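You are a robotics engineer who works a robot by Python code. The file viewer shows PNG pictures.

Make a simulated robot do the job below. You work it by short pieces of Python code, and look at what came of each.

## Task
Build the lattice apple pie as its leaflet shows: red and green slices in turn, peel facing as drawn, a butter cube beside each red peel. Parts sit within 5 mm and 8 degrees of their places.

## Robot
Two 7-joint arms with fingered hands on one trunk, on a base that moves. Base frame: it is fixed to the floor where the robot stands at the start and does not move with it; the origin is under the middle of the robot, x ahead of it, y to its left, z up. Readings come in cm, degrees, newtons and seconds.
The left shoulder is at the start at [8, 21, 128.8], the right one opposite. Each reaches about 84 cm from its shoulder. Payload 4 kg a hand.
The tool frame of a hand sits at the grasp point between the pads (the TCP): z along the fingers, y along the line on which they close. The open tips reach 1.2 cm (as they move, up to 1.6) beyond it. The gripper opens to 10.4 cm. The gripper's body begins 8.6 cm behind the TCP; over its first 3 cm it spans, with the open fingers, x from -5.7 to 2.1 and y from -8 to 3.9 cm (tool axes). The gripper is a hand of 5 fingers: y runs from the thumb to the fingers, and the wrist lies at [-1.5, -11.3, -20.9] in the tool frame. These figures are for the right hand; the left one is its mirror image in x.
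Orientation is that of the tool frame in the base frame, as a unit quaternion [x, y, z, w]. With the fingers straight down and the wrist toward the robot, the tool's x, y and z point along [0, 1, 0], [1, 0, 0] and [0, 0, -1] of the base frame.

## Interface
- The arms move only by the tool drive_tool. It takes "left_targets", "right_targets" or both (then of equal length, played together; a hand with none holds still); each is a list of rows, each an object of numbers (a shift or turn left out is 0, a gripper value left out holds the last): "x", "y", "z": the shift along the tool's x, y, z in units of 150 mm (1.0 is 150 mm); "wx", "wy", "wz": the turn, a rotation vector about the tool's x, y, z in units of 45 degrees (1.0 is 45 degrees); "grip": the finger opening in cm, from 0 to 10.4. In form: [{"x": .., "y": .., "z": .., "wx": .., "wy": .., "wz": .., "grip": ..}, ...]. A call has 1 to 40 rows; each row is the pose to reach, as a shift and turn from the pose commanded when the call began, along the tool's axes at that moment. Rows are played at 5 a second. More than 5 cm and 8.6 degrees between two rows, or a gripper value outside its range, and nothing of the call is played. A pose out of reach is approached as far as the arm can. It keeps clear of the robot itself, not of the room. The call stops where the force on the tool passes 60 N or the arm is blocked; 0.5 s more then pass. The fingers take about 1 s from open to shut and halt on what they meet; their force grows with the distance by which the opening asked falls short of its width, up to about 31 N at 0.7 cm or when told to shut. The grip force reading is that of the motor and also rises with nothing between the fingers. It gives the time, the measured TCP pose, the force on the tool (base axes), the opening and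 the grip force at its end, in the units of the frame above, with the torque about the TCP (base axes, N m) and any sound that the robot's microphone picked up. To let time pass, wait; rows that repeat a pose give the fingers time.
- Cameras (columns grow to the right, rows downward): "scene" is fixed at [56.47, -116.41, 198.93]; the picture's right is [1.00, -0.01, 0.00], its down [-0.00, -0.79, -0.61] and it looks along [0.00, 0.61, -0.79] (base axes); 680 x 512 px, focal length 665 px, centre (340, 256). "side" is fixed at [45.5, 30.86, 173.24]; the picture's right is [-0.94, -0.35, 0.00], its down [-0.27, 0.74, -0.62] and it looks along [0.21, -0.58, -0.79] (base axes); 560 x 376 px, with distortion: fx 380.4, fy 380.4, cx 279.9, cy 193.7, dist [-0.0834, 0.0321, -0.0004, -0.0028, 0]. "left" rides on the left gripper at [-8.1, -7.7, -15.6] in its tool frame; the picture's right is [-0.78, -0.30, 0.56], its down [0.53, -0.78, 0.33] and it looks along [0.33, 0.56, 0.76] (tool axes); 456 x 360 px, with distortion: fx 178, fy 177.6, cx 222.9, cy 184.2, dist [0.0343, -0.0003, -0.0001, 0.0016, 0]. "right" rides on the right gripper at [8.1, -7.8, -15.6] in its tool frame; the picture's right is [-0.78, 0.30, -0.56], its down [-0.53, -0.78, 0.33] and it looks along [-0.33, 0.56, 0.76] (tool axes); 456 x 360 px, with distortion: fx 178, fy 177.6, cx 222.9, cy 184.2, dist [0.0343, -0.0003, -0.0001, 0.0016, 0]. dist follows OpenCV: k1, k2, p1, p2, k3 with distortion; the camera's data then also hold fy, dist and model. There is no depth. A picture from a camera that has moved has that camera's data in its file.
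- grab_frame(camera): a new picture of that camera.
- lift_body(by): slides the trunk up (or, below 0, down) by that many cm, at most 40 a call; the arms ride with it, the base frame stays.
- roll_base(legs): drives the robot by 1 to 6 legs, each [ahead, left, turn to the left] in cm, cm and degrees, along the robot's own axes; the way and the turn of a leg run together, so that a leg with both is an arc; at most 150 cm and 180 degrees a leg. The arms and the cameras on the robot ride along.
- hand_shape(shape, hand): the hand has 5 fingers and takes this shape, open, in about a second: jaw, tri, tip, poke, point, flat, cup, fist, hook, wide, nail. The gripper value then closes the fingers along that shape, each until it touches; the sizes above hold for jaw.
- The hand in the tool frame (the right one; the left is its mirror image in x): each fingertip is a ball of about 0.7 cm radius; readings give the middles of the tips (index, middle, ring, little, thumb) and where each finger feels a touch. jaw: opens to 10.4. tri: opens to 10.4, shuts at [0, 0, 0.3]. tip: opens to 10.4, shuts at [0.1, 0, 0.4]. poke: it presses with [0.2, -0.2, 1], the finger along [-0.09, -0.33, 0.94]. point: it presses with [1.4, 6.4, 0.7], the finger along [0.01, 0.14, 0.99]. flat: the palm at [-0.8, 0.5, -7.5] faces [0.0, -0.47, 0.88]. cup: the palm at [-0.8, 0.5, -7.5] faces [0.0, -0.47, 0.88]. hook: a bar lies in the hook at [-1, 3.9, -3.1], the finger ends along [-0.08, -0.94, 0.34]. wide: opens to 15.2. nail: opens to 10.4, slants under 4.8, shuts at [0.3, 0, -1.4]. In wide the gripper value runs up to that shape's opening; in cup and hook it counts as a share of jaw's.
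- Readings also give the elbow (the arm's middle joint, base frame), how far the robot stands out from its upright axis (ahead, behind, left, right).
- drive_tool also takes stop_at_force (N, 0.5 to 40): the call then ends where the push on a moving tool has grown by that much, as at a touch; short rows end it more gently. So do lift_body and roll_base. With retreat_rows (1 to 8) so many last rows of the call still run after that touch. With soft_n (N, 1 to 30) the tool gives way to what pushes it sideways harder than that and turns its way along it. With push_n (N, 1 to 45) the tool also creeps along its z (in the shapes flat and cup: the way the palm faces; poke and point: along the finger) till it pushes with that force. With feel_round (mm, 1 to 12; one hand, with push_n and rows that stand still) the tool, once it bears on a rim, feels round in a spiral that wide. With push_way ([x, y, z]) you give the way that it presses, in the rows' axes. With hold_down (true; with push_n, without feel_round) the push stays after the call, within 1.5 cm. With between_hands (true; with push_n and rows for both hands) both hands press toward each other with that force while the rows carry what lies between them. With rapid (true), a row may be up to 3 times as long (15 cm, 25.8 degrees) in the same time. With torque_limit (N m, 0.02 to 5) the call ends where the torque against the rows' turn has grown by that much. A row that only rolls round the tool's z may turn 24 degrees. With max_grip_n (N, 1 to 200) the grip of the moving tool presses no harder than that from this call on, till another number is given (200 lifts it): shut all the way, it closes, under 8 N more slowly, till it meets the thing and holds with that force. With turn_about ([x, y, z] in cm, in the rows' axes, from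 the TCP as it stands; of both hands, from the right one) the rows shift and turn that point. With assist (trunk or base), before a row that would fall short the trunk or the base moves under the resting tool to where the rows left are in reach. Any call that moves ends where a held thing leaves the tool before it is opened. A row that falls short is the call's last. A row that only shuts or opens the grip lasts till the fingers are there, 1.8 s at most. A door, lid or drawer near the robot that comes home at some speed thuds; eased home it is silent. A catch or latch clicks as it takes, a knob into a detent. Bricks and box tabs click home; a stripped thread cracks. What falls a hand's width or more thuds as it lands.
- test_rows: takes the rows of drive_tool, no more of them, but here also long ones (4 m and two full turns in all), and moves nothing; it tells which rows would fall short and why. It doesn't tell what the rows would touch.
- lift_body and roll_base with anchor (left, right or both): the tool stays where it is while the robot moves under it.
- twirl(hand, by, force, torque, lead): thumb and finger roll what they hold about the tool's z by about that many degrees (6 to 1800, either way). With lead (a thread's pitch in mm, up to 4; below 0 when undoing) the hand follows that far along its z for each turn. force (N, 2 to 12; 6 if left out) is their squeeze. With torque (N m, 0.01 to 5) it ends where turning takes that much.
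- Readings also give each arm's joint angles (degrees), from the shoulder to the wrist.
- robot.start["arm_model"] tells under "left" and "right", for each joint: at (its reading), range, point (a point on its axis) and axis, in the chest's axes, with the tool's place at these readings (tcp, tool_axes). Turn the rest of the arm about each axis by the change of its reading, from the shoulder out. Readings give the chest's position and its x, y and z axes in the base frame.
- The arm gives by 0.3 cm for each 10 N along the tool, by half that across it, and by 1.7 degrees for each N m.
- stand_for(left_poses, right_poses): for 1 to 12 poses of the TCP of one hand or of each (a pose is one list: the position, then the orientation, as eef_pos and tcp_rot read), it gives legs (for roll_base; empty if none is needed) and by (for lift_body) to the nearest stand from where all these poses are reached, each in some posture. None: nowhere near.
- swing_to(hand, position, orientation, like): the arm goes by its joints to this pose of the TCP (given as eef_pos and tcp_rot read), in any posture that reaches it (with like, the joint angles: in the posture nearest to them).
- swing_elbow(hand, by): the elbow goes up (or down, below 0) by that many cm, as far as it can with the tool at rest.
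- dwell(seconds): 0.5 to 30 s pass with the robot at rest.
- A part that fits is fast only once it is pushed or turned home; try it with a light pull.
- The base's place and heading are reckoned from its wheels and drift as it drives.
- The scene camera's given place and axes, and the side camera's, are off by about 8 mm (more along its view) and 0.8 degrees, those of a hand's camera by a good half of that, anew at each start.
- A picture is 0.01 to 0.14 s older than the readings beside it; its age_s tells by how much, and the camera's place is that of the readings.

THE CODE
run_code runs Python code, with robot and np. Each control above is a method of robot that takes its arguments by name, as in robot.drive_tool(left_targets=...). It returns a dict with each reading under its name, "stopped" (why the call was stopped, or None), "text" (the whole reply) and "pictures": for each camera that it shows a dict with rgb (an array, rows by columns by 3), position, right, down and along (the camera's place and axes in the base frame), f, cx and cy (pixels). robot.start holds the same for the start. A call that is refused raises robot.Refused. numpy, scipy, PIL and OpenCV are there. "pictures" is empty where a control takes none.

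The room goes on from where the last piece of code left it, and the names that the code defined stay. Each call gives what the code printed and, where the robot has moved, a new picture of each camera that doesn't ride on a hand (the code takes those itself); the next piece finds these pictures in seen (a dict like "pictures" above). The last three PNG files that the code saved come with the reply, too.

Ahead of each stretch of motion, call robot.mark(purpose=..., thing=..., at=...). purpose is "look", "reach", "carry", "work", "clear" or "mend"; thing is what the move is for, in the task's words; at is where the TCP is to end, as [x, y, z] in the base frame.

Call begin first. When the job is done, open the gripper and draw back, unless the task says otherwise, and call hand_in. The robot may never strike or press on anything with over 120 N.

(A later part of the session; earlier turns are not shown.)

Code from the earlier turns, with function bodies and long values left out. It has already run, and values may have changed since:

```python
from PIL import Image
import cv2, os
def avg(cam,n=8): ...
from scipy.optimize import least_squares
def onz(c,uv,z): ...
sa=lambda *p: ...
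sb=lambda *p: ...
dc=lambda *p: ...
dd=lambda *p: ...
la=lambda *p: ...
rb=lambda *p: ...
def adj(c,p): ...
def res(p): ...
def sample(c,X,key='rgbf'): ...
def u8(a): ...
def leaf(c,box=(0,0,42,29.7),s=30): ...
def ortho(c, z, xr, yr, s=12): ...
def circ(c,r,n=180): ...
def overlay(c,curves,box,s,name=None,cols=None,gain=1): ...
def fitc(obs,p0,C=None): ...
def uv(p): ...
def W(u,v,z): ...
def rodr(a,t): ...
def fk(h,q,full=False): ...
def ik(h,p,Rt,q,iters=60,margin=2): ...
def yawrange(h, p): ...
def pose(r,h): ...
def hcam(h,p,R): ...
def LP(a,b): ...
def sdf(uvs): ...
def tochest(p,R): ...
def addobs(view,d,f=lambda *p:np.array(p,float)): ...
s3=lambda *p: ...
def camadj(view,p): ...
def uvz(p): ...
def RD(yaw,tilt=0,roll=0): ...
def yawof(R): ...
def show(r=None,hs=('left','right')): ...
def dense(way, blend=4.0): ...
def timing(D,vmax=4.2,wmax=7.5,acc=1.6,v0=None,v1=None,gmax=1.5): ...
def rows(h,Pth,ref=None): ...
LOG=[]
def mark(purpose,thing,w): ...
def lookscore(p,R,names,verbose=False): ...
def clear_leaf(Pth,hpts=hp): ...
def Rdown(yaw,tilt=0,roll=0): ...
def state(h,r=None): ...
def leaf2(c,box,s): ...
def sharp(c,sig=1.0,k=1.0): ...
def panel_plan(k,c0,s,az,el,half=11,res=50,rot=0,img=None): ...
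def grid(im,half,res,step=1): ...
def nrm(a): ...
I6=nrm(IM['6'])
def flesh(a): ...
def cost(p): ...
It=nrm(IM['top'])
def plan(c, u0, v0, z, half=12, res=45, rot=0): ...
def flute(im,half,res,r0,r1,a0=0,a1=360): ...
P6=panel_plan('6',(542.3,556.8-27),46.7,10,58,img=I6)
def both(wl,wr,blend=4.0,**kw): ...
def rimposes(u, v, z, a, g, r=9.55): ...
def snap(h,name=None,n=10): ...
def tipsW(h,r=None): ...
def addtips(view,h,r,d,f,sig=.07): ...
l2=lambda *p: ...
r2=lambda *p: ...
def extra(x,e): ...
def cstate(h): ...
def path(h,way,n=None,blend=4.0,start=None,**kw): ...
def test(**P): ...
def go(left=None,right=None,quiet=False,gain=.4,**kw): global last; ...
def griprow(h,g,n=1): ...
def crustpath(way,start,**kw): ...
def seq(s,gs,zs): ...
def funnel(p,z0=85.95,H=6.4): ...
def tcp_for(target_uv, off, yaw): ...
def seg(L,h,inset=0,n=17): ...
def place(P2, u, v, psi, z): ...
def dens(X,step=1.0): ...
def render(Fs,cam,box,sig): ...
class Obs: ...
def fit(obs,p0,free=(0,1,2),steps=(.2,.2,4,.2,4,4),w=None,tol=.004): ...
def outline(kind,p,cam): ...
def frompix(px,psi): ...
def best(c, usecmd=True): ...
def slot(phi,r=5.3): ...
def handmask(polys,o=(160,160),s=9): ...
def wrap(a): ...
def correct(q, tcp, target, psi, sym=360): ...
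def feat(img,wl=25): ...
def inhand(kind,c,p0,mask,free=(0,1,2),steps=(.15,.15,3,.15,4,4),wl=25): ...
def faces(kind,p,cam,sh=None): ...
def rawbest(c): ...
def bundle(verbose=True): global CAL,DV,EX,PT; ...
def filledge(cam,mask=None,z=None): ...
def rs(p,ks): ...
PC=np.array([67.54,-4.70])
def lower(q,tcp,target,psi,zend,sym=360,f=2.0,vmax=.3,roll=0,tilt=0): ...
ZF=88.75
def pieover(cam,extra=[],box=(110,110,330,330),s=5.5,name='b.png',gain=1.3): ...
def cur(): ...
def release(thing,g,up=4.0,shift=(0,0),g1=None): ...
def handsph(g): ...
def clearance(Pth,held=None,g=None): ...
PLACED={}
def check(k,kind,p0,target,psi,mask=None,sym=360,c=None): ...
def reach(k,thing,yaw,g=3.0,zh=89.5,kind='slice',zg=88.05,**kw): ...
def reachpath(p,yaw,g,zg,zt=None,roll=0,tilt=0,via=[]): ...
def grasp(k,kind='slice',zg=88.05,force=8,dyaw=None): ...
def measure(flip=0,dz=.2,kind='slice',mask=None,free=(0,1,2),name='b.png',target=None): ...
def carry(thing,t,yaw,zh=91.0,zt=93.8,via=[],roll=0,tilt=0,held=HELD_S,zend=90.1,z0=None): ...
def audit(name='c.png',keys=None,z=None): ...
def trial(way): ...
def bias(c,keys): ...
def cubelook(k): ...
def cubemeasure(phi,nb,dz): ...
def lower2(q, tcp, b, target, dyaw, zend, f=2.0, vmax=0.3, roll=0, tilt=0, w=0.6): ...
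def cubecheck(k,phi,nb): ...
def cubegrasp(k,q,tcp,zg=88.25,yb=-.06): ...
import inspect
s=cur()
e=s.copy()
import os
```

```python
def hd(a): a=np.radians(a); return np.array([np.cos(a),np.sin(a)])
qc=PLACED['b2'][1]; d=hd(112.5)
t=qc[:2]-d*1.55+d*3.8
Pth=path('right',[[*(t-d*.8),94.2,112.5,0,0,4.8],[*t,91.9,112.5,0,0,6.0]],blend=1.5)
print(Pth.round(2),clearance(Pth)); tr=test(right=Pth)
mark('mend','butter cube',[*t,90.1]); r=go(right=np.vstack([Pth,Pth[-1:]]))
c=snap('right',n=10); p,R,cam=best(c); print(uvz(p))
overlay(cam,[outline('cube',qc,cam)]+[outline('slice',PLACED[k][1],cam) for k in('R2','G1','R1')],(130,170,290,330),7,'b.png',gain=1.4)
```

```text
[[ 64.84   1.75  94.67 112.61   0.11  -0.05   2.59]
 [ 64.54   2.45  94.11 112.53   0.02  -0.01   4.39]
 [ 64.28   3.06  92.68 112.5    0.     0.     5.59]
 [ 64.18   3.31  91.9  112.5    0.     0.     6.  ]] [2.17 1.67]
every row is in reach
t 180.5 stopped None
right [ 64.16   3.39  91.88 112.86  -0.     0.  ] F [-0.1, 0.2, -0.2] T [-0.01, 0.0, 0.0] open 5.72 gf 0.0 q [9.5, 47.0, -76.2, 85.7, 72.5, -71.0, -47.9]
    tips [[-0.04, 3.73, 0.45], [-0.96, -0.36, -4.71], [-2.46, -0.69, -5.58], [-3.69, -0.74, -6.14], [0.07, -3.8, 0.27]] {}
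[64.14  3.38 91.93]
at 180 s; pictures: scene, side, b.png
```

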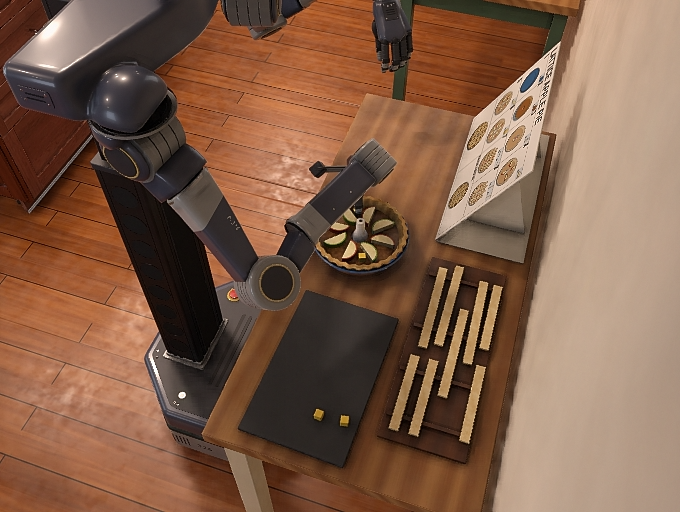

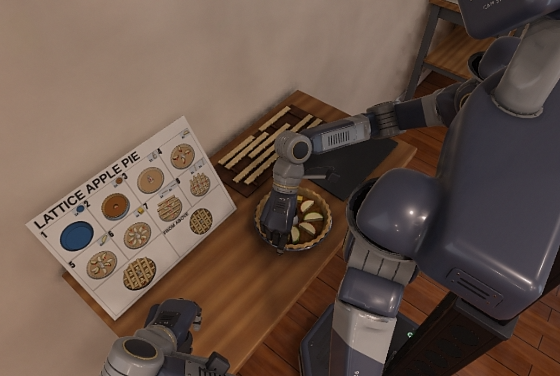

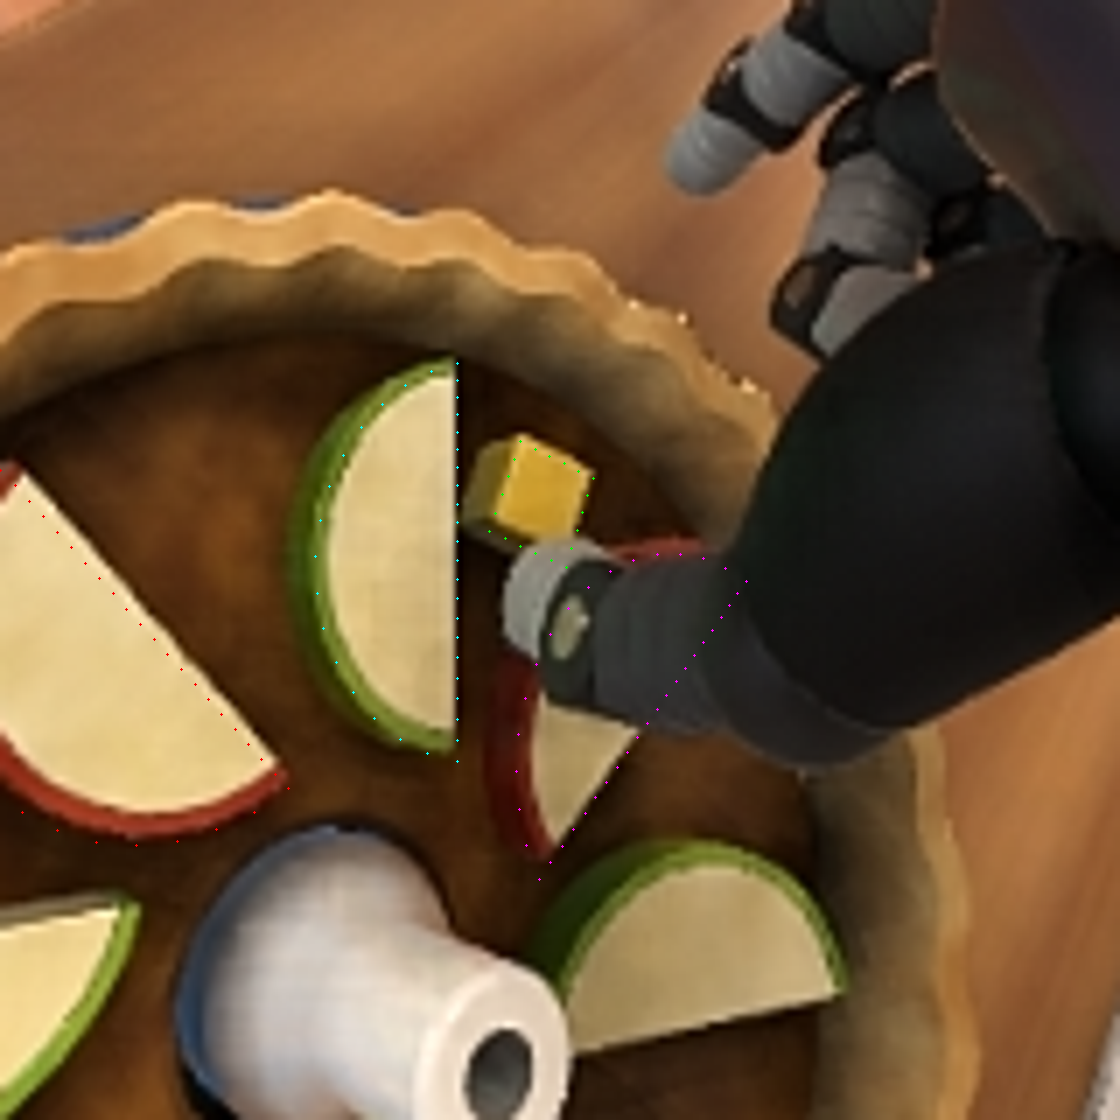

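```python
MASK_W=handmask([[(495,600),(505,555),(545,530),(600,535),(640,555),(720,545),(745,470),(810,360),(765,320),(765,280),(810,225),(820,150),(770,160),(700,200),(655,180),(660,130),(780,0),(1400,-400),(2400,0),(2400,1500),(1120,640),(900,750),(820,780),(700,740),(540,715),(500,640)]],o=(130,170),s=7)
def seeparts(c,mask,keys):
    o={}
    for k in keys:
        kind,q,_=PLACED[k]; a=[inhand(kind,c,q,mask,wl=wl)[0] for wl in(None,50)]; o[k]=np.mean(a,0); print(k,'moved mm',((a[0][:2]-q[:2])*10).round(1),((a[1][:2]-q[:2])*10).round(1),'deg',(a[0][2]-q[2]).round(1),(a[1][2]-q[2]).round(1))
    return o
o=seeparts(c,MASK_W,['b2','G1','R2','R1','G4','G2','R3','G3','b1'])
pts=filledge(cam,MASK_W); X=np.array([uv(onz(cam,q_,ZF)) for q_ in pts]); print(len(X))
f=least_squares(lambda x:np.linalg.norm(X-x,axis=1)-8.45,PC,loss='soft_l1',f_scale=.05); print(f.x-PC,np.std(f.fun))
f=least_squares(lambda x:np.linalg.norm(X-x[:2],axis=1)-x[2],[*PC,8.45],loss='soft_l1',f_scale=.05); print(f.x-[*PC,0],np.std(f.fun))
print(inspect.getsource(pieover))
pieover(cam,[outline(PLACED[k][0],o[k],cam) for k in o])
```

```text
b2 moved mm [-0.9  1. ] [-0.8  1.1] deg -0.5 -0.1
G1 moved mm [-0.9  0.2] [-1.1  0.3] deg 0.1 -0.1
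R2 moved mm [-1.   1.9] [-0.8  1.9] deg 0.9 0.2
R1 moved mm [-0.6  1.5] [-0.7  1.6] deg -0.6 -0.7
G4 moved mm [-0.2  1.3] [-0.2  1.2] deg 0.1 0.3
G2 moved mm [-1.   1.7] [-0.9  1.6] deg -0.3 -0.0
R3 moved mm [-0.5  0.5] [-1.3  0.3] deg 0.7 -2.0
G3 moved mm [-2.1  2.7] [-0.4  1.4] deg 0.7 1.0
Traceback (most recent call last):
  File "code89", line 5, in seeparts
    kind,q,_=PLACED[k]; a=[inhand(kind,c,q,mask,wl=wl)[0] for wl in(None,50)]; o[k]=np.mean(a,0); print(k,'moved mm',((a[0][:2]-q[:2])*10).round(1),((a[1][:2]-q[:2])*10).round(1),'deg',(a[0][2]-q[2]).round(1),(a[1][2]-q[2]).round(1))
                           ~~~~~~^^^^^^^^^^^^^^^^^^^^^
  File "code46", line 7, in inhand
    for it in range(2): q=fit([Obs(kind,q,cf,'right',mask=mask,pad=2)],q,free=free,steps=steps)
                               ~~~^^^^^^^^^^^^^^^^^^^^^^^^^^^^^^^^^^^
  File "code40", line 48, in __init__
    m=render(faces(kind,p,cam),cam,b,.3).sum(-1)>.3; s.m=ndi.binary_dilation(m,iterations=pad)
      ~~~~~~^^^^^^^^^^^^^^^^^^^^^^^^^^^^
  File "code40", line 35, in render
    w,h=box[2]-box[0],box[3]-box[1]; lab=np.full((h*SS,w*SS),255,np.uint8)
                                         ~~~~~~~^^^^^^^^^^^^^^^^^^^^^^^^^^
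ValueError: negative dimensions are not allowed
at 180 s; pictures: none, as the robot has not moved
```

```python
import glob,json
fs=sorted([f for f in os.listdir('pics') if f.endswith('_scene.png')],key=lambda f:int(f.split('_')[0]))
print([f.split('_')[0] for f in fs][-70:])
print(open('pics/'+fs[-1].replace('png','json')).read()[:600])
```

```text
['491', '495', '508', '517', '528', '549', '550', '551', '552', '553', '554', '570', '587', '596', '597', '598', '599', '600', '606', '617', '638', '649', '670', '671', '672', '673', '674', '675', '691', '704', '705', '706', '707', '708', '709', '715', '716', '717', '718', '733', '744', '755', '756', '757', '758', '759', '788', '789', '790', '791', '792', '798', '812', '834', '846', '847', '848', '849', '850', '851', '870', '883', '895', '914', '915', '916', '917', '918', '919', '937']
{"position": [56.47, -116.41, 198.93], "right": [1.0, -0.0051, 0.0], "down": [-0.0041, -0.7939, -0.6081], "along": [0.0031, 0.6081, -0.7939], "f": 664.9, "cx": 340.0, "cy": 256.0, "age_s": 0.035}
at 180 s; pictures: none, as the robot has not moved
```

```python
def ld(ids,cam='scene'): return np.mean([np.array(Image.open(f'pics/{i}_{cam}.png').convert('RGB')).astype(np.float32) for i in ids],0)
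now=avg('scene',8); cs=camadj(('scene',now,0),CAL)
def regi(A,B,mask):
    a=cv2.cvtColor(A.astype(np.float32),cv2.COLOR_RGB2GRAY); b=cv2.cvtColor(B.astype(np.float32),cv2.COLOR_RGB2GRAY)
    Wm=np.eye(2,3,dtype=np.float32); cc,Wm=cv2.findTransformECC(a,b,Wm,cv2.MOTION_TRANSLATION,(3,200,1e-6),mask.astype(np.uint8),1); return cc,Wm[:,2]
res_=20; half=13
g=(np.arange(2*half*res_)+.5)/res_-half; Xg,Yg=np.meshgrid(g,-g); Rg=np.hypot(Xg,Yg)
B=plan(cs,*PC,89.9,half,res_); outs=[]
for ids in([846,847,848,849,850,851],[870],[788,789,790,791,792]):
    A=plan(dict(cs,rgbf=ld(ids)),*PC,89.9,half,res_); outs.append(A)
    for nm,m in(('dish right',(Rg>10.3)&(Rg<11.5)&(Xg>5)&(Yg>-3)),('crust far',(Rg>8.8)&(Rg<10.2)&(Yg>2)),('slices',(Rg<7.5)&(Rg>3)&(Yg>1.5)&(Xg<3.5)),('funnel',(np.abs(Yg)<1.5)&(Xg<2)&(Xg>-4.5))):
        try: cc,t=regi(A,B,m); print(ids[0],nm,round(cc,3),'du,dv mm',(np.array([-t[1],-t[0]])/res_*10).round(2))
        except Exception as e: print(nm,'failed')
Image.fromarray(np.hstack([u8(outs[0]),u8(B),u8(128+2*(B-outs[0]))])).save('a.png')
```

```text
846 dish right 0.963 du,dv mm [-0.07  0.2 ]
846 crust far 0.79 du,dv mm [-0.39  0.89]
846 slices 0.317 du,dv mm [-3.68  1.19]
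funnel failed
870 dish right 0.952 du,dv mm [-0.08  0.21]
870 crust far 0.89 du,dv mm [-0.13  0.86]
870 slices 0.953 du,dv mm [-0.55  1.53]
870 funnel 0.928 du,dv mm [-0.62  1.22]
788 dish right 0.239 du,dv mm [-0.16  0.45]
788 crust far 0.699 du,dv mm [0.09 0.43]
788 slices 0.954 du,dv mm [-0.48  1.02]
788 funnel 0.938 du,dv mm [-0.47  0.9 ]
at 180 s; pictures: a.png
```

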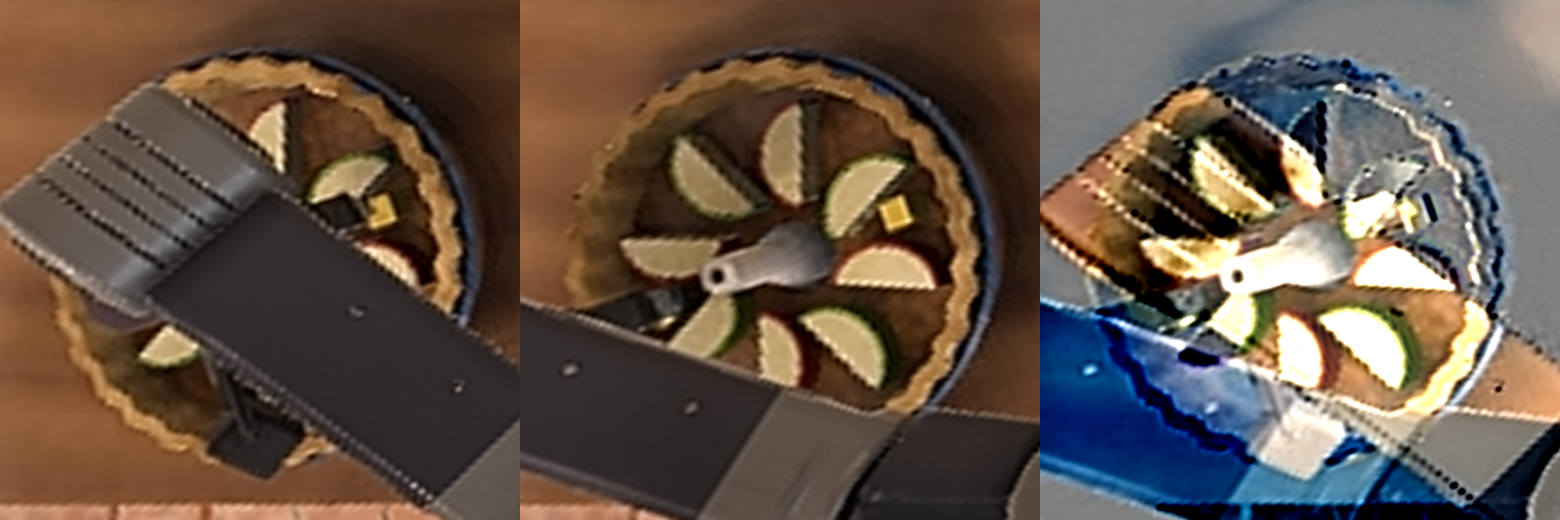

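```python
PC0=PC.copy(); SHIFT=np.array([-.055,.12]); PCc=PC0+SHIFT; PC=PC0+SHIFT/2
for k,(kind,q_,tg) in list(PLACED.items()):
    q_=q_.copy(); q_[:2]+=SHIFT; tg=tg.copy(); tg[:2]+=SHIFT/2; PLACED[k]=(kind,q_,tg)
s=cur(); tcp=uvz(p); d=hd(112.5); x=hd(202.5); print(s,tcp)
here=.5*(s[:2]+tcp[:2]); base=s[:2]-here
def tcp_at(r,fy,fx,cen): return cen+d*(r-fy)-x*fx+base
A_=tcp_at(4.88,-3.8,.07,PCc); B_=tcp_at(6.8-.695-.74,-3.8,.07,PC); print(A_,B_,np.linalg.norm(B_-A_))
Pth=np.array([[*A_,91.1,112.5,0,0,6],[*A_,90.5,112.5,0,0,6],[*A_,90.22,112.5,0,0,6],[*(.5*(A_+B_)),90.2,112.5,0,0,6],[*B_,90.2,112.5,0,0,6],[*B_,90.2,112.5,0,0,6]])
r=go(right=Pth,stop_at_force=3)
c=snap('right',n=8); p,R,cam=best(c); print(uvz(p))
o=seeparts(c,MASK_W,['b2','G1','R2','R1'])
overlay(cam,[outline('cube',PLACED['b2'][2],cam)]+[outline('slice',PLACED[k][1],cam) for k in('R2','G1','R1')],(130,170,290,330),7,'b.png',gain=1.4)
```

```text
[ 64.17   3.34  91.89 112.64  -0.     0.  ] [64.14  3.38 91.93]
[64.24  3.45] [64.08  3.84] 0.41905057051566424
t 182.0 stopped None
right [ 63.96   3.89  90.25 112.86  -0.     0.  ] F [-0.7, 0.8, 0.2] T [-0.03, -0.03, 0.01] open 5.81 gf 0.0 q [8.7, 46.4, -77.7, 83.3, 72.4, -68.4, -49.2]
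    tips [[-0.04, 3.73, 0.45], [-0.96, -0.36, -4.71], [-2.46, -0.69, -5.58], [-3.69, -0.74, -6.14], [0.07, -3.8, 0.27]] {}
[63.99  3.92 90.26]
b2 moved mm [-2.6  3.8] [-2.6  3.9] deg -0.4 0.2
G1 moved mm [-1.2 -0.7] [-1.2 -0.6] deg 0.1 -0.1
R2 moved mm [-0.5  0.9] [-0.6  1. ] deg -1.0 -0.7
R1 moved mm [-1.   0.5] [-1.   0.5] deg -0.7 -0.6
at 182 s; pictures: scene, side, b.png
```

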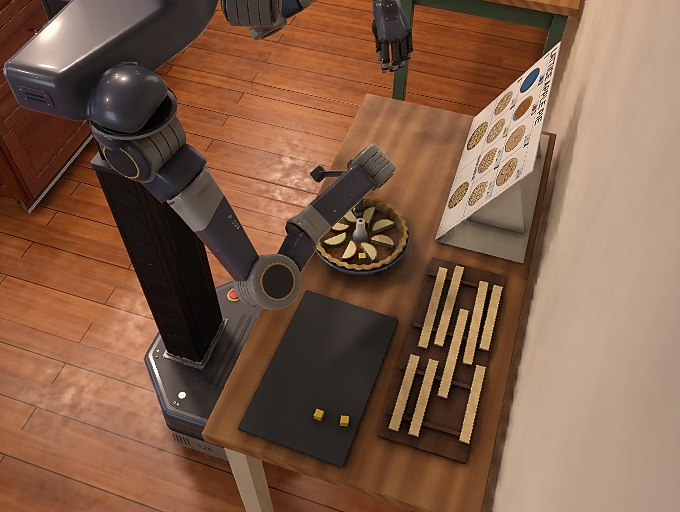

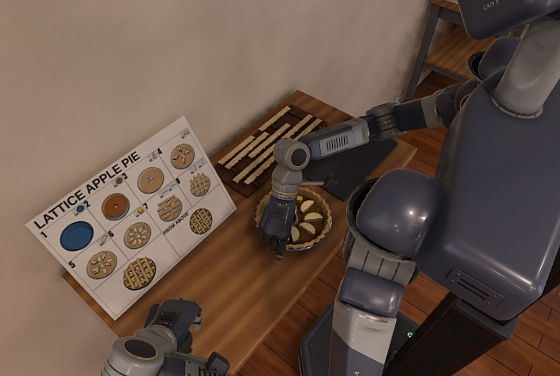

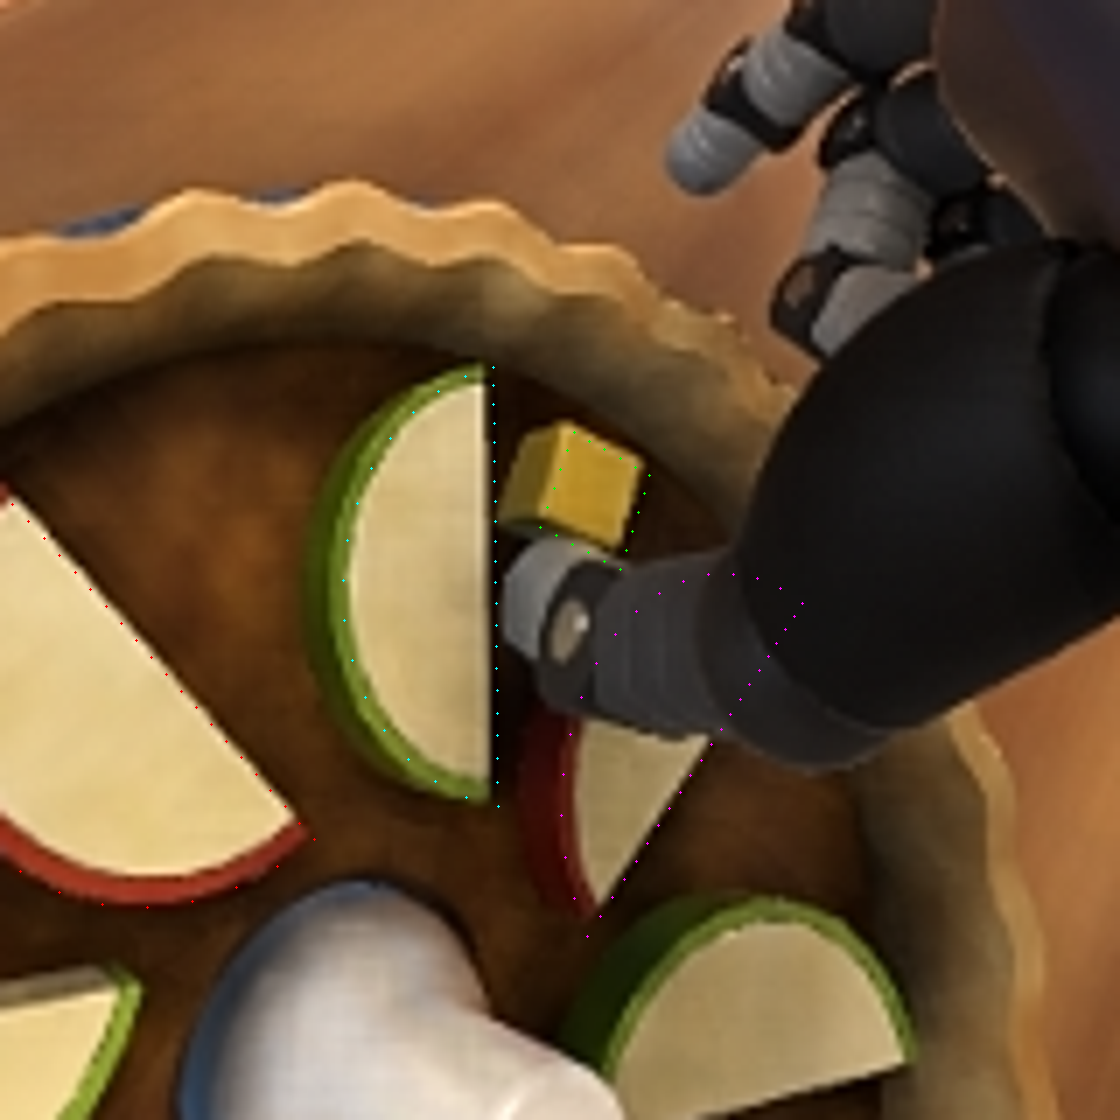

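```python
q_=PLACED['b2'][1].copy(); q_[:2]+=[-.18,.32]; PLACED['b2']=('cube',q_,np.r_[slot(202.5,6.8),202.5,q_[3]])
q_=PLACED['G1'][1].copy(); q_[:2]+=[-.04,-.11]; PLACED['G1']=('slice',q_,PLACED['G1'][2])
s=cur(); d=hd(112.5); t=PCc-d*(5.1+3.73)
b0=s[:2]-d*.15
Pth=np.vstack([np.r_[b0,90.4,112.5,0,0,6],path('right',[[*b0,96.2,112.5,0,0,6],[*t,96.2,112.5,0,0,6],[*t,92.0,112.5,0,0,6]],blend=2.5,start=np.r_[b0,90.4,112.5,0,0,6])])
print(Pth.round(2),clearance(Pth[2:])); tr=test(right=Pth)
assert 'every row' in tr['text'] and clearance(Pth[2:])[0]>.6
mark('mend','butter cube',[*t,90.35]); r=go(right=np.vstack([Pth,Pth[-1:]]))
c=snap('right',n=10); p,R,cam=best(c); print(uvz(p))
o=seeparts(c,MASK_W,['b1','R3','G2','R1','G3','b2','G1'])
overlay(cam,[outline('cube',PLACED['b1'][1],cam)]+[outline('slice',PLACED[k][1],cam) for k in('R3','G2','G3')],(130,110,290,270),7,'b.png',gain=1.4)
```

```text
[[ 64.09   3.72  90.4  112.5    0.     0.     6.  ]
 [ 64.09   3.72  91.67 112.5    0.     0.     6.  ]
 [ 64.12   3.65  94.46 112.5    0.     0.     6.  ]
 [ 65.32   0.74  96.2  112.5    0.     0.     6.  ]
 [ 66.88  -3.06  96.2  112.5    0.     0.     6.  ]
 [ 68.45  -6.87  96.2  112.5    0.     0.     6.  ]
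 [ 69.95 -10.52  96.2  112.5    0.     0.     6.  ]
 [ 70.84 -12.67  94.75 112.5    0.     0.     6.  ]
 [ 70.86 -12.74  92.84 112.5    0.     0.     6.  ]
 [ 70.86 -12.74  92.   112.5    0.     0.     6.  ]] [1.3  1.79]
every row is in reach
t 184.6 stopped None
right [ 70.99 -12.83  91.8  112.28  -0.01   0.23] F [-0.1, 0.3, -0.5] T [0.01, -0.03, 0.03] open 5.81 gf 0.0 q [36.2, 47.1, -76.6, 85.8, 80.8, -84.3, -70.4]
    tips [[-0.04, 3.73, 0.45], [-0.96, -0.36, -4.71], [-2.46, -0.69, -5.58], [-3.69, -0.74, -6.14], [0.07, -3.8, 0.27]] {}
[ 70.91 -12.76  91.86]
b1 moved mm [-0.4  1. ] [-0.3  1. ] deg -0.1 -0.5
R3 moved mm [-0.5  0.4] [-0.5  0.4] deg -0.7 -0.6
G2 moved mm [-0.7  1.3] [-0.8  1.3] deg -0.6 -0.5
R1 moved mm [-0.6  1.5] [-0.5  1.6] deg -0.1 0.2
G3 moved mm [-0.2  0.4] [0.1 0.5] deg -0.7 -1.5
b2 moved mm [-0.3  1.5] [-0.3  1.7] deg 2.0 -1.6
G1 moved mm [-0.7  1.9] [-0.5  1.9] deg -0.9 -1.1
at 185 s; pictures: scene, side, b.png
```

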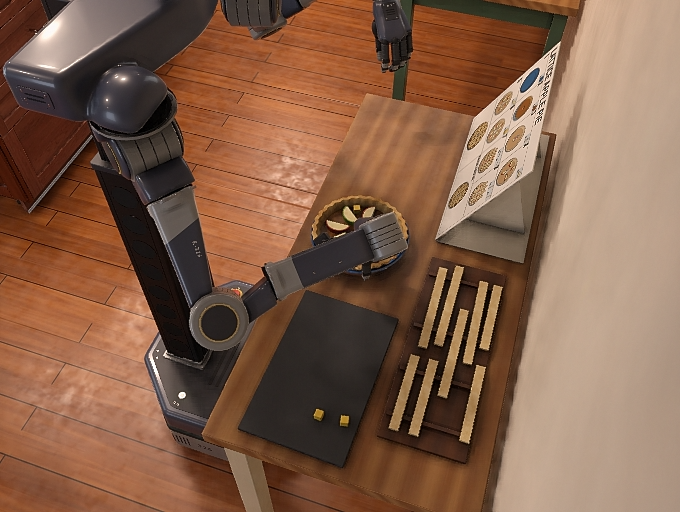

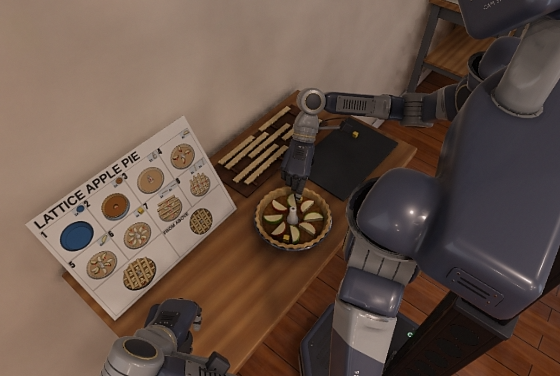

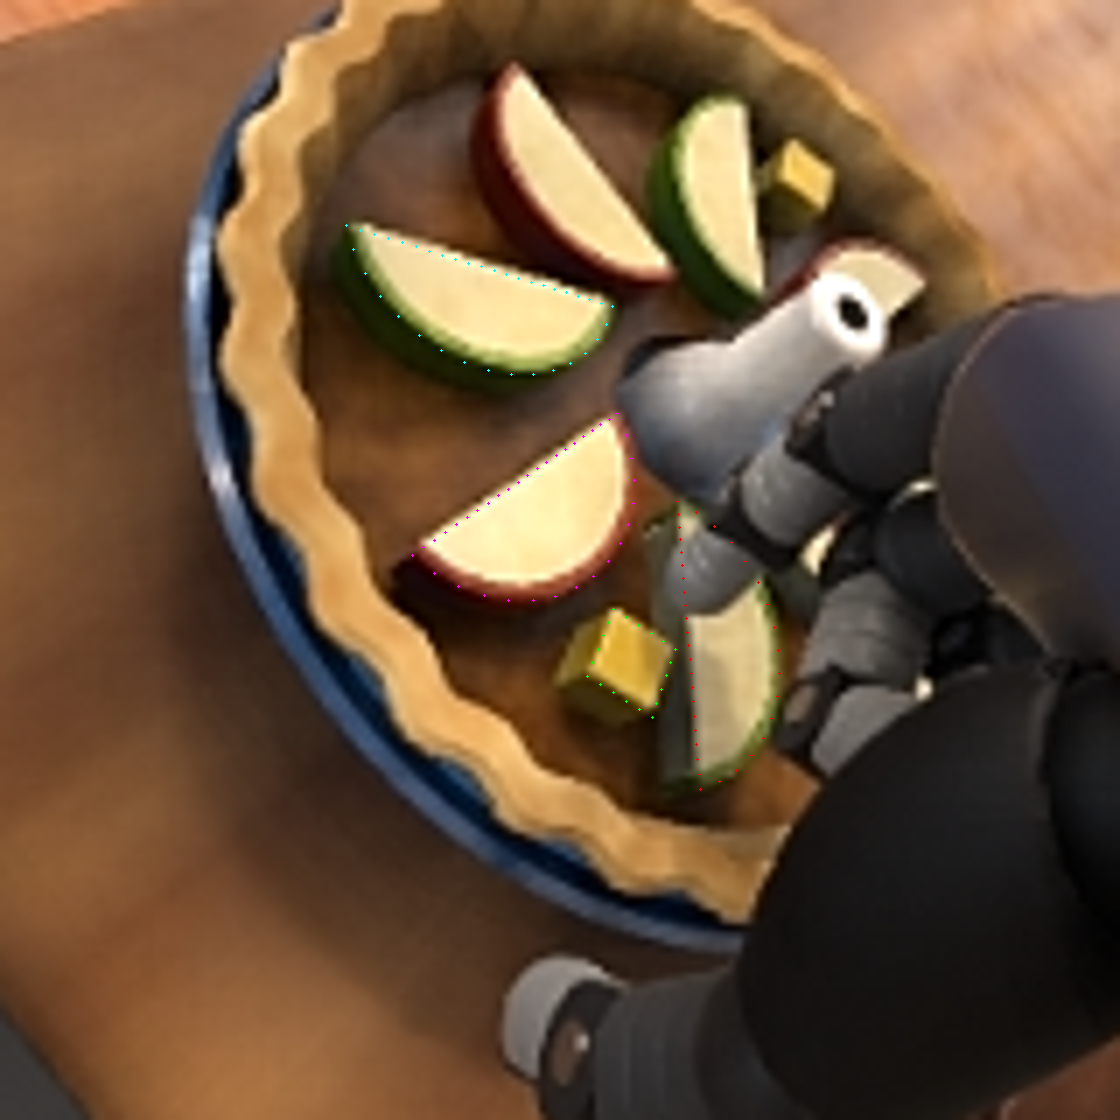

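```python
s=cur(); tcp=uvz(p)[:2]+[.04,-.06]; here=.4*s[:2]+.6*tcp; base=s[:2]-here
A_=PCc-d*(5.08+3.73)+x*.07+base; B_=PC-d*(6.8-.695-.62+3.73)+x*.09+base; print(s,A_,B_,np.linalg.norm(B_-A_))
Pth=np.array([[*A_,91.15,112.5,0,0,6],[*A_,90.6,112.5,0,0,6],[*A_,90.35,112.5,0,0,6],[*(.5*(A_+B_)),90.33,112.5,0,0,6],[*B_,90.33,112.5,0,0,6],[*B_,90.33,112.5,0,0,6]])
r=go(right=Pth,stop_at_force=3)
c=snap('right',n=8); p,R,cam=best(c); print(uvz(p))
o=seeparts(c,MASK_W,['b1','R3','G2','R1','G3'])
overlay(cam,[outline('cube',PLACED['b1'][2],cam)]+[outline('slice',PLACED[k][1],cam) for k in('R3','G2','G3')],(130,110,290,270),7,'b.png',gain=1.4)
```

```text
[ 70.91 -12.77  91.92 112.41  -0.     0.09] [ 70.77 -12.72] [ 70.93 -13.16] 0.4712836104596647
t 186.3 stopped None
right [ 70.83 -13.01  90.33 112.28  -0.01   0.23] F [-0.8, 0.1, 0.3] T [-0.01, 0.0, 0.02] open 5.81 gf 0.1 q [37.1, 45.6, -77.4, 84.4, 79.7, -83.5, -72.7]
    tips [[-0.04, 3.73, 0.45], [-0.96, -0.36, -4.71], [-2.46, -0.69, -5.58], [-3.69, -0.74, -6.14], [0.07, -3.8, 0.27]] {}
[ 70.8  -13.05  90.39]
b1 moved mm [ 0.5 -1.5] [ 0.7 -1.6] deg 1.3 2.3
R3 moved mm [-1.5  1.8] [-1.4  1.7] deg -0.3 -0.2
G2 moved mm [-1.7  2.7] [-1.6  2.8] deg -0.3 0.1
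R1 moved mm [-1.9  3.1] [-1.6  3.4] deg 0.1 0.7
G3 moved mm [1.8 0.5] [-0.3  1.8] deg -8.8 -1.3
at 187 s; pictures: scene, side, b.png
```

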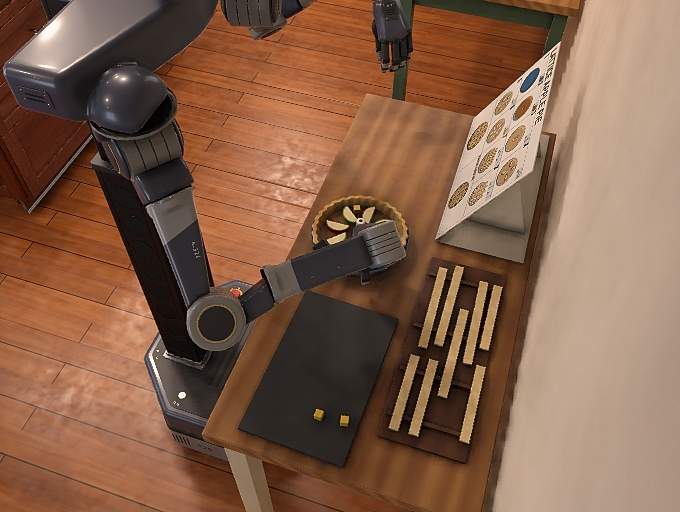

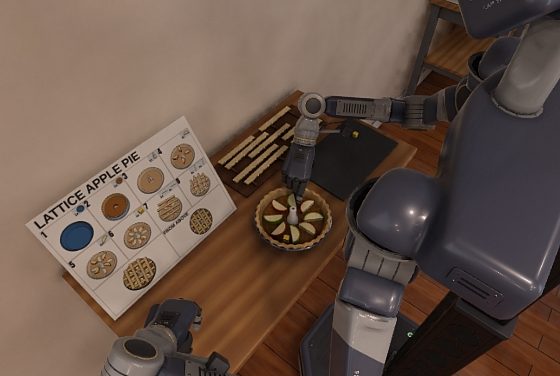

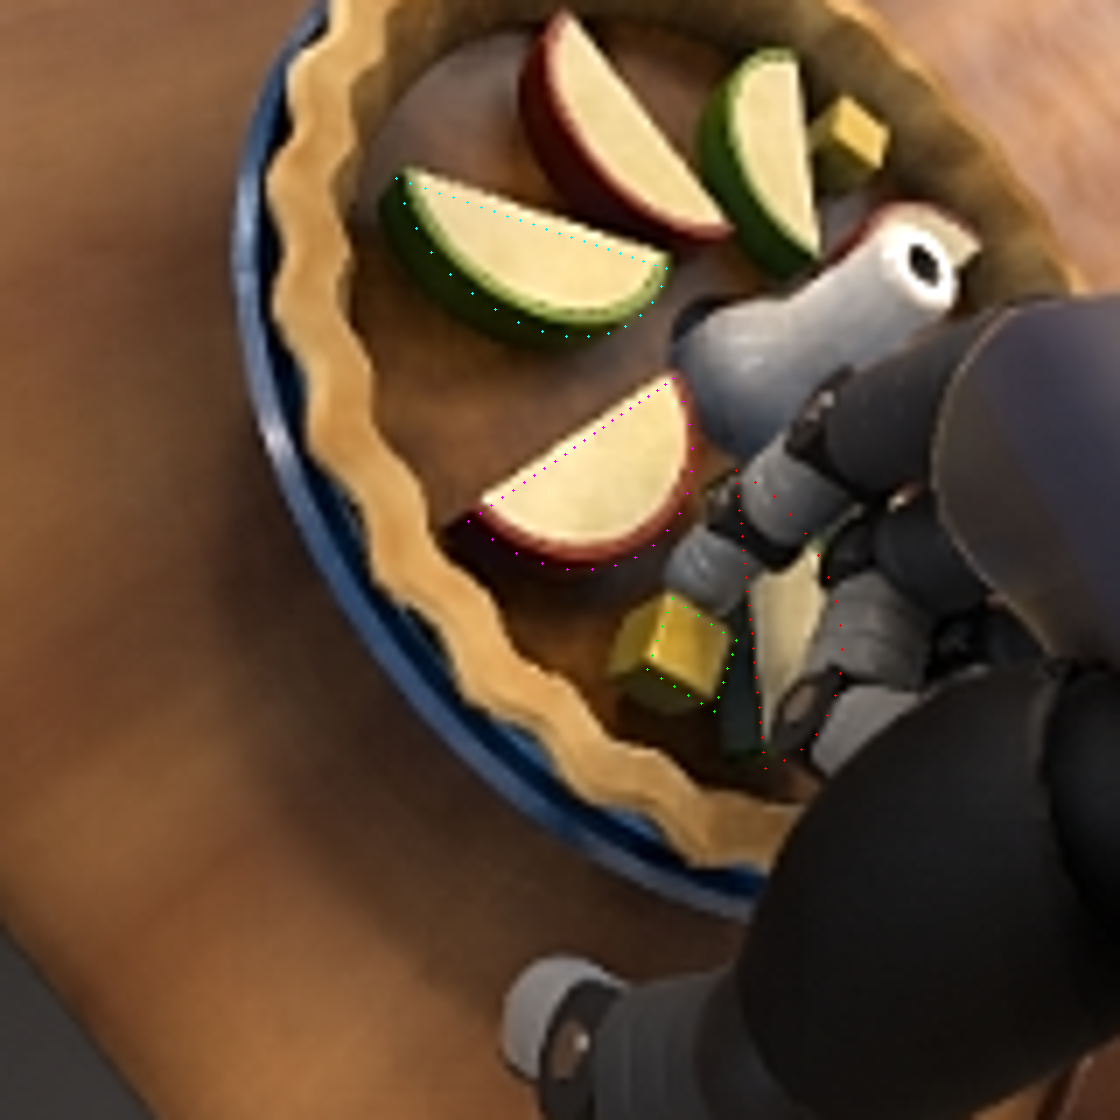

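```python
q_=PLACED['b1'][1].copy(); q_[:2]+=[.2,-.36]; q_[2]+=1.5; PLACED['b1']=('cube',q_,np.r_[slot(22.5,6.8),22.5,q_[3]])
s=cur(); b0=s[:2]+d*.18
mark('clear','butter cube',[*b0,94.0])
r=go(right=np.array([[*b0,90.5,112.5,0,0,6],[*b0,91.4,112.5,0,0,6],[*b0,92.9,112.5,0,0,6],[*b0,94.0,112.5,0,0,6]]))
reach('b3','butter cube',-1.4,g=2.4,zh=89.9,zg=88.25)
q,tcp=cubelook('b3')
```

```text
t 187.8 stopped None
right [ 70.74 -13.01  94.19 112.28  -0.01   0.23] F [-0.9, -0.9, -0.5] T [0.0, -0.02, -0.02] open 5.81 gf 0.0 q [36.4, 49.2, -75.4, 88.3, 82.5, -86.0, -67.8]
    tips [[-0.04, 3.73, 0.45], [-0.96, -0.36, -4.71], [-2.46, -0.69, -5.58], [-3.69, -0.74, -6.14], [0.07, -3.8, 0.27]] {}
rows 19 clearance [4.12 2.11]
t 191.9 stopped None
right [ 72.89 -45.59  89.95  -1.04  -0.07   0.09] F [0.4, 0.6, 0.8] T [-0.02, -0.01, 0.01] open 2.46 gf 0.0 q [98.3, 14.0, -69.0, 103.9, 29.0, -74.5, -24.1]
    tips [[-0.12, 1.94, 0.43], [-0.96, -0.36, -4.71], [-2.49, -0.7, -5.49], [-3.62, -0.83, -6.23], [-0.03, -1.99, 0.28]] {}
seen [array([ 72.87, -45.49,  -3.89,  88.1 ]), array([ 72.87, -45.49,  -3.83,  88.1 ])] known [ 72.88 -45.48  -1.44  88.1 ] tcp [ 72.94 -45.5   89.96  -0.99]
at 192 s; pictures: scene, side, a.png
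```

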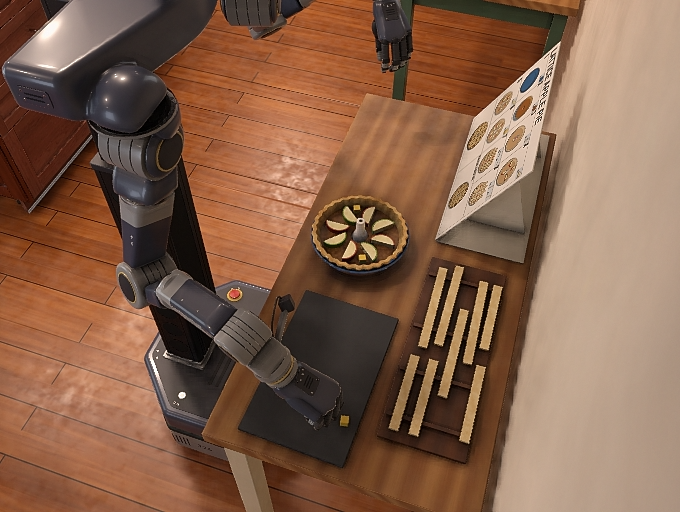

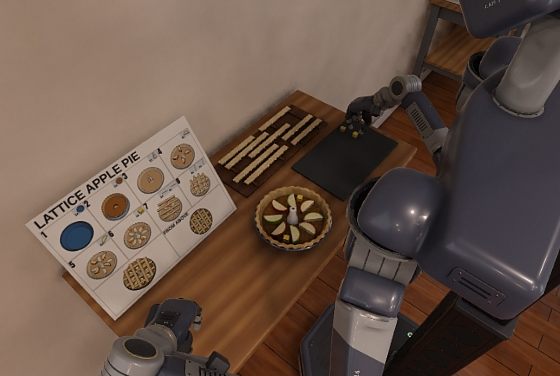

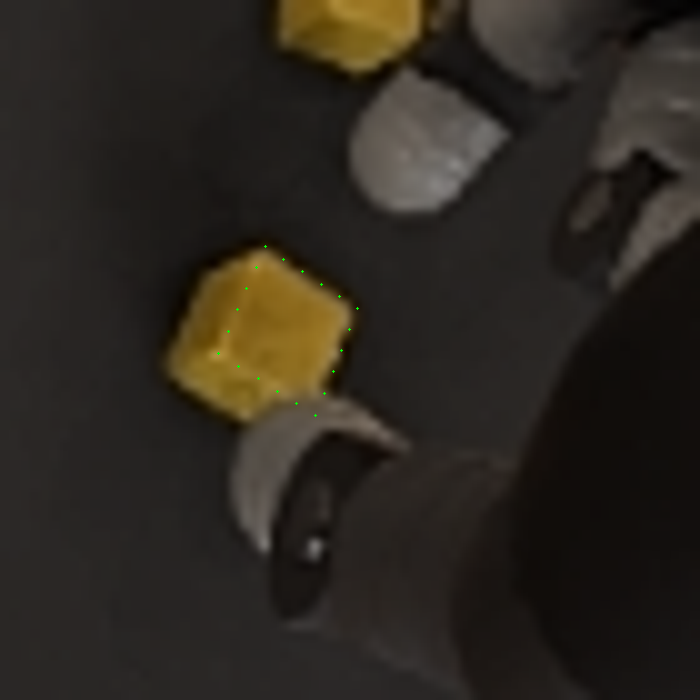

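```python
cubegrasp('b3',q,tcp)
for i in range(54,63): print(i); show(LOG[i],['right'])
audit()
```

```text
t 193.8 stopped None
right [ 72.91 -45.59  88.39  -3.01   0.09   0.06] F [-0.2, -0.1, 0.5] T [0.03, 0.01, 0.0] open 1.26 gf 4.8 q [97.4, 9.2, -65.6, 102.5, 25.3, -72.9, -26.8]
    tips [[0.07, 1.13, 0.44], [-0.94, -0.3, -4.96], [-2.62, -0.62, -5.73], [-3.65, -0.82, -6.39], [-0.04, -1.46, 0.32]] {'right_touch': [[0.15, 0.53, 0.42], None, None, None, [0.01, -0.97, 0.25]]}
54
t 154.3 stopped None
right [ 63.82  -8.89  90.09 133.37  -0.05  -5.65] F [-0.6, -1.2, -0.2] T [0.02, -0.02, 0.02] open 1.85 gf 8.1 q [34.5, 42.8, -84.4, 93.2, 78.3, -84.3, -81.6]
    tips [[0.18, 1.43, 0.34], [-0.81, -0.37, -5.16], [-2.53, -0.69, -6.02], [-3.58, -0.84, -6.55], [0.04, -1.57, 0.3]] {'right_touch': [[0.02, 1.04, 0.46], None, None, None, [-0.01, -1.08, 0.39]]}
55
t 155.3 stopped None
right [ 63.67  -8.48  90.13 132.43  -0.    -5.51] F [-0.4, 0.0, 0.0] T [0.02, 0.01, 0.01] open 1.85 gf 8.4 q [34.2, 43.2, -85.1, 93.5, 78.4, -83.1, -80.0]
    tips [[0.18, 1.43, 0.34], [-0.83, -0.22, -5.77], [-2.56, -0.48, -6.45], [-3.75, -0.62, -7.12], [0.05, -1.65, 0.18]] {'right_touch': [[0.09, 0.93, 0.42], None, None, None, [0.04, -1.12, 0.29]]}
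56
t 157.4 stopped None
right [ 63.69  -8.41  94.07 132.42   0.02  -5.62] F [-1.2, 0.5, 1.4] T [0.01, 0.02, -0.04] open 2.34 gf 0.1 q [32.5, 46.4, -80.9, 97.6, 81.2, -86.6, -74.9]
    tips [[0.02, 1.88, 0.4], [-0.95, -0.33, -4.67], [-2.52, -0.74, -5.51], [-3.58, -0.73, -6.28], [-0.02, -2.02, 0.32]] {}
57
t 159.3 stopped None
right [ 64.87 -23.04  89.83 138.05  -0.24  -0.42] F [0.4, 0.1, -0.4] T [0.03, -0.05, -0.01] open 2.34 gf 0.1 q [53.7, 48.1, -88.1, 90.6, 84.8, -98.5, -99.3]
    tips [[0.02, 1.88, 0.4], [-0.95, -0.33, -4.67], [-2.52, -0.74, -5.51], [-3.6, -0.96, -6.2], [-0.02, -2.02, 0.32]] {}
58
t 161.3 stopped None
right [ 64.75 -23.02  88.17 136.52  -0.25  -0.42] F [0.0, 0.2, -0.8] T [-0.02, -0.01, 0.01] open 0.95 gf 5.8 q [54.8, 46.4, -89.4, 89.1, 83.0, -96.9, -100.3]
    tips [[0.04, 0.99, 0.48], [-0.9, -0.23, -5.09], [-2.52, -0.67, -5.99], [-3.56, -0.76, -6.6], [-0.01, -1.56, 0.19]] {'right_touch': [[0.06, 0.51, 0.41], None, None, None, [0.08, -0.93, 0.3]]}
59
t 163.4 stopped None
right [ 70.05 -10.97  91.9  112.28   0.11   0.23] F [-0.1, -0.1, 0.2] T [0.03, 0.0, 0.01] open 0.87 gf 5.6 q [34.3, 47.4, -78.3, 87.0, 80.4, -81.8, -67.2]
    tips [[0.04, 0.99, 0.48], [-0.89, -0.16, -5.89], [-2.55, -0.4, -6.59], [-3.74, -0.58, -7.2], [-0.01, -1.56, 0.19]] {'right_touch': [[0.15, 0.47, 0.43], None, None, None, [0.04, -0.96, 0.32]]}
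60
t 165.5 stopped stopped in row 7 (right hand): the force on the tool changed by as much as was asked; the commanded pose now lies on the row's line, as far along as the tool got
right [ 69.84 -10.69  90.17 111.25   0.34   0.24] F [0.5, -0.1, 1.2] T [-0.03, -0.02, 0.03] open 0.86 gf 6.0 q [34.5, 45.6, -79.2, 85.8, 78.5, -80.1, -67.8]
    tips [[0.09, 0.93, 0.37], [-0.89, -0.16, -5.89], [-2.55, -0.4, -6.59], [-3.74, -0.58, -7.2], [-0.04, -1.47, 0.43]] {'right_touch': [[0.12, 0.52, 0.39], None, None, None, [0.13, -0.81, 0.29]]}
61
t 167.8 stopped None
right [ 70.03 -10.53  94.21 111.25   0.34   0.24] F [0.7, 0.3, -0.4] T [-0.01, 0.0, -0.02] open 1.9 gf 0.0 q [33.5, 48.8, -75.9, 89.6, 80.7, -83.7, -63.2]
    tips [[-0.02, 1.57, 0.39], [-0.84, -0.32, -4.92], [-2.51, -0.61, -5.74], [-3.55, -1.0, -6.31], [-0.05, -1.68, 0.31]] {}
62
t 169.7 stopped None
right [ 76.69 -25.44  89.86 104.49  -0.34   0.01] F [0.4, -0.1, 0.0] T [-0.02, -0.03, 0.02] open 2.48 gf 0.1 q [47.1, 49.9, -72.8, 72.2, 84.2, -88.4, -86.5]
    tips [[-0.04, 1.88, 0.41], [-0.77, -0.25, -4.71], [-2.48, -0.67, -5.5], [-3.6, -0.88, -6.2], [-0.01, -2.07, 0.3]] {}
R3 hand [-1.8  0.1 -2.5] scene [-2.1 -0.  -2.5] side [-1.5 -0.4 -3.6]
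R4 hand [-0.3  0.2  0.2] scene [-0.2  0.1  0.2] side [-0. -0. -0.]
R2 hand [ 0.   0.9 -0.5] scene [-0.6  1.2 -1.6] side [-0.5  1.3 -0.7]
R1 hand [ 1.1 -0.9  1.7] scene [ 0.7 -1.3  1. ] side [ 1.1 -1.4  0.8]
G3 hand [-1.3 -0.   2.5] scene [-1.8 -0.4  2.9] side [-4.7  3.7  1.4]
G4 hand [-1.   0.6  0.1] scene [-1.1  0.6  0.3] side [-0.7  1.2 -1.2]
G1 hand [ 0.4 -0.1  2.7] scene [ 0.7 -0.6  3.7] side [0.7 0.4 2.4]
G2 hand [-1.6  1.1  1.7] scene [-1.8  0.8  2. ] side [-1.7  0.9  1.9]
b1 hand [ 0.1 -1.   1. ] scene [-0.2 -1.5  1.4] side [-0.9 -1.4  4. ]
b2 hand [-1.   0.3  2.4] scene [-1.  -0.1 -2.5] side [-1.5  0.5  5.7]
at 194 s; pictures: scene, side, c.png
```

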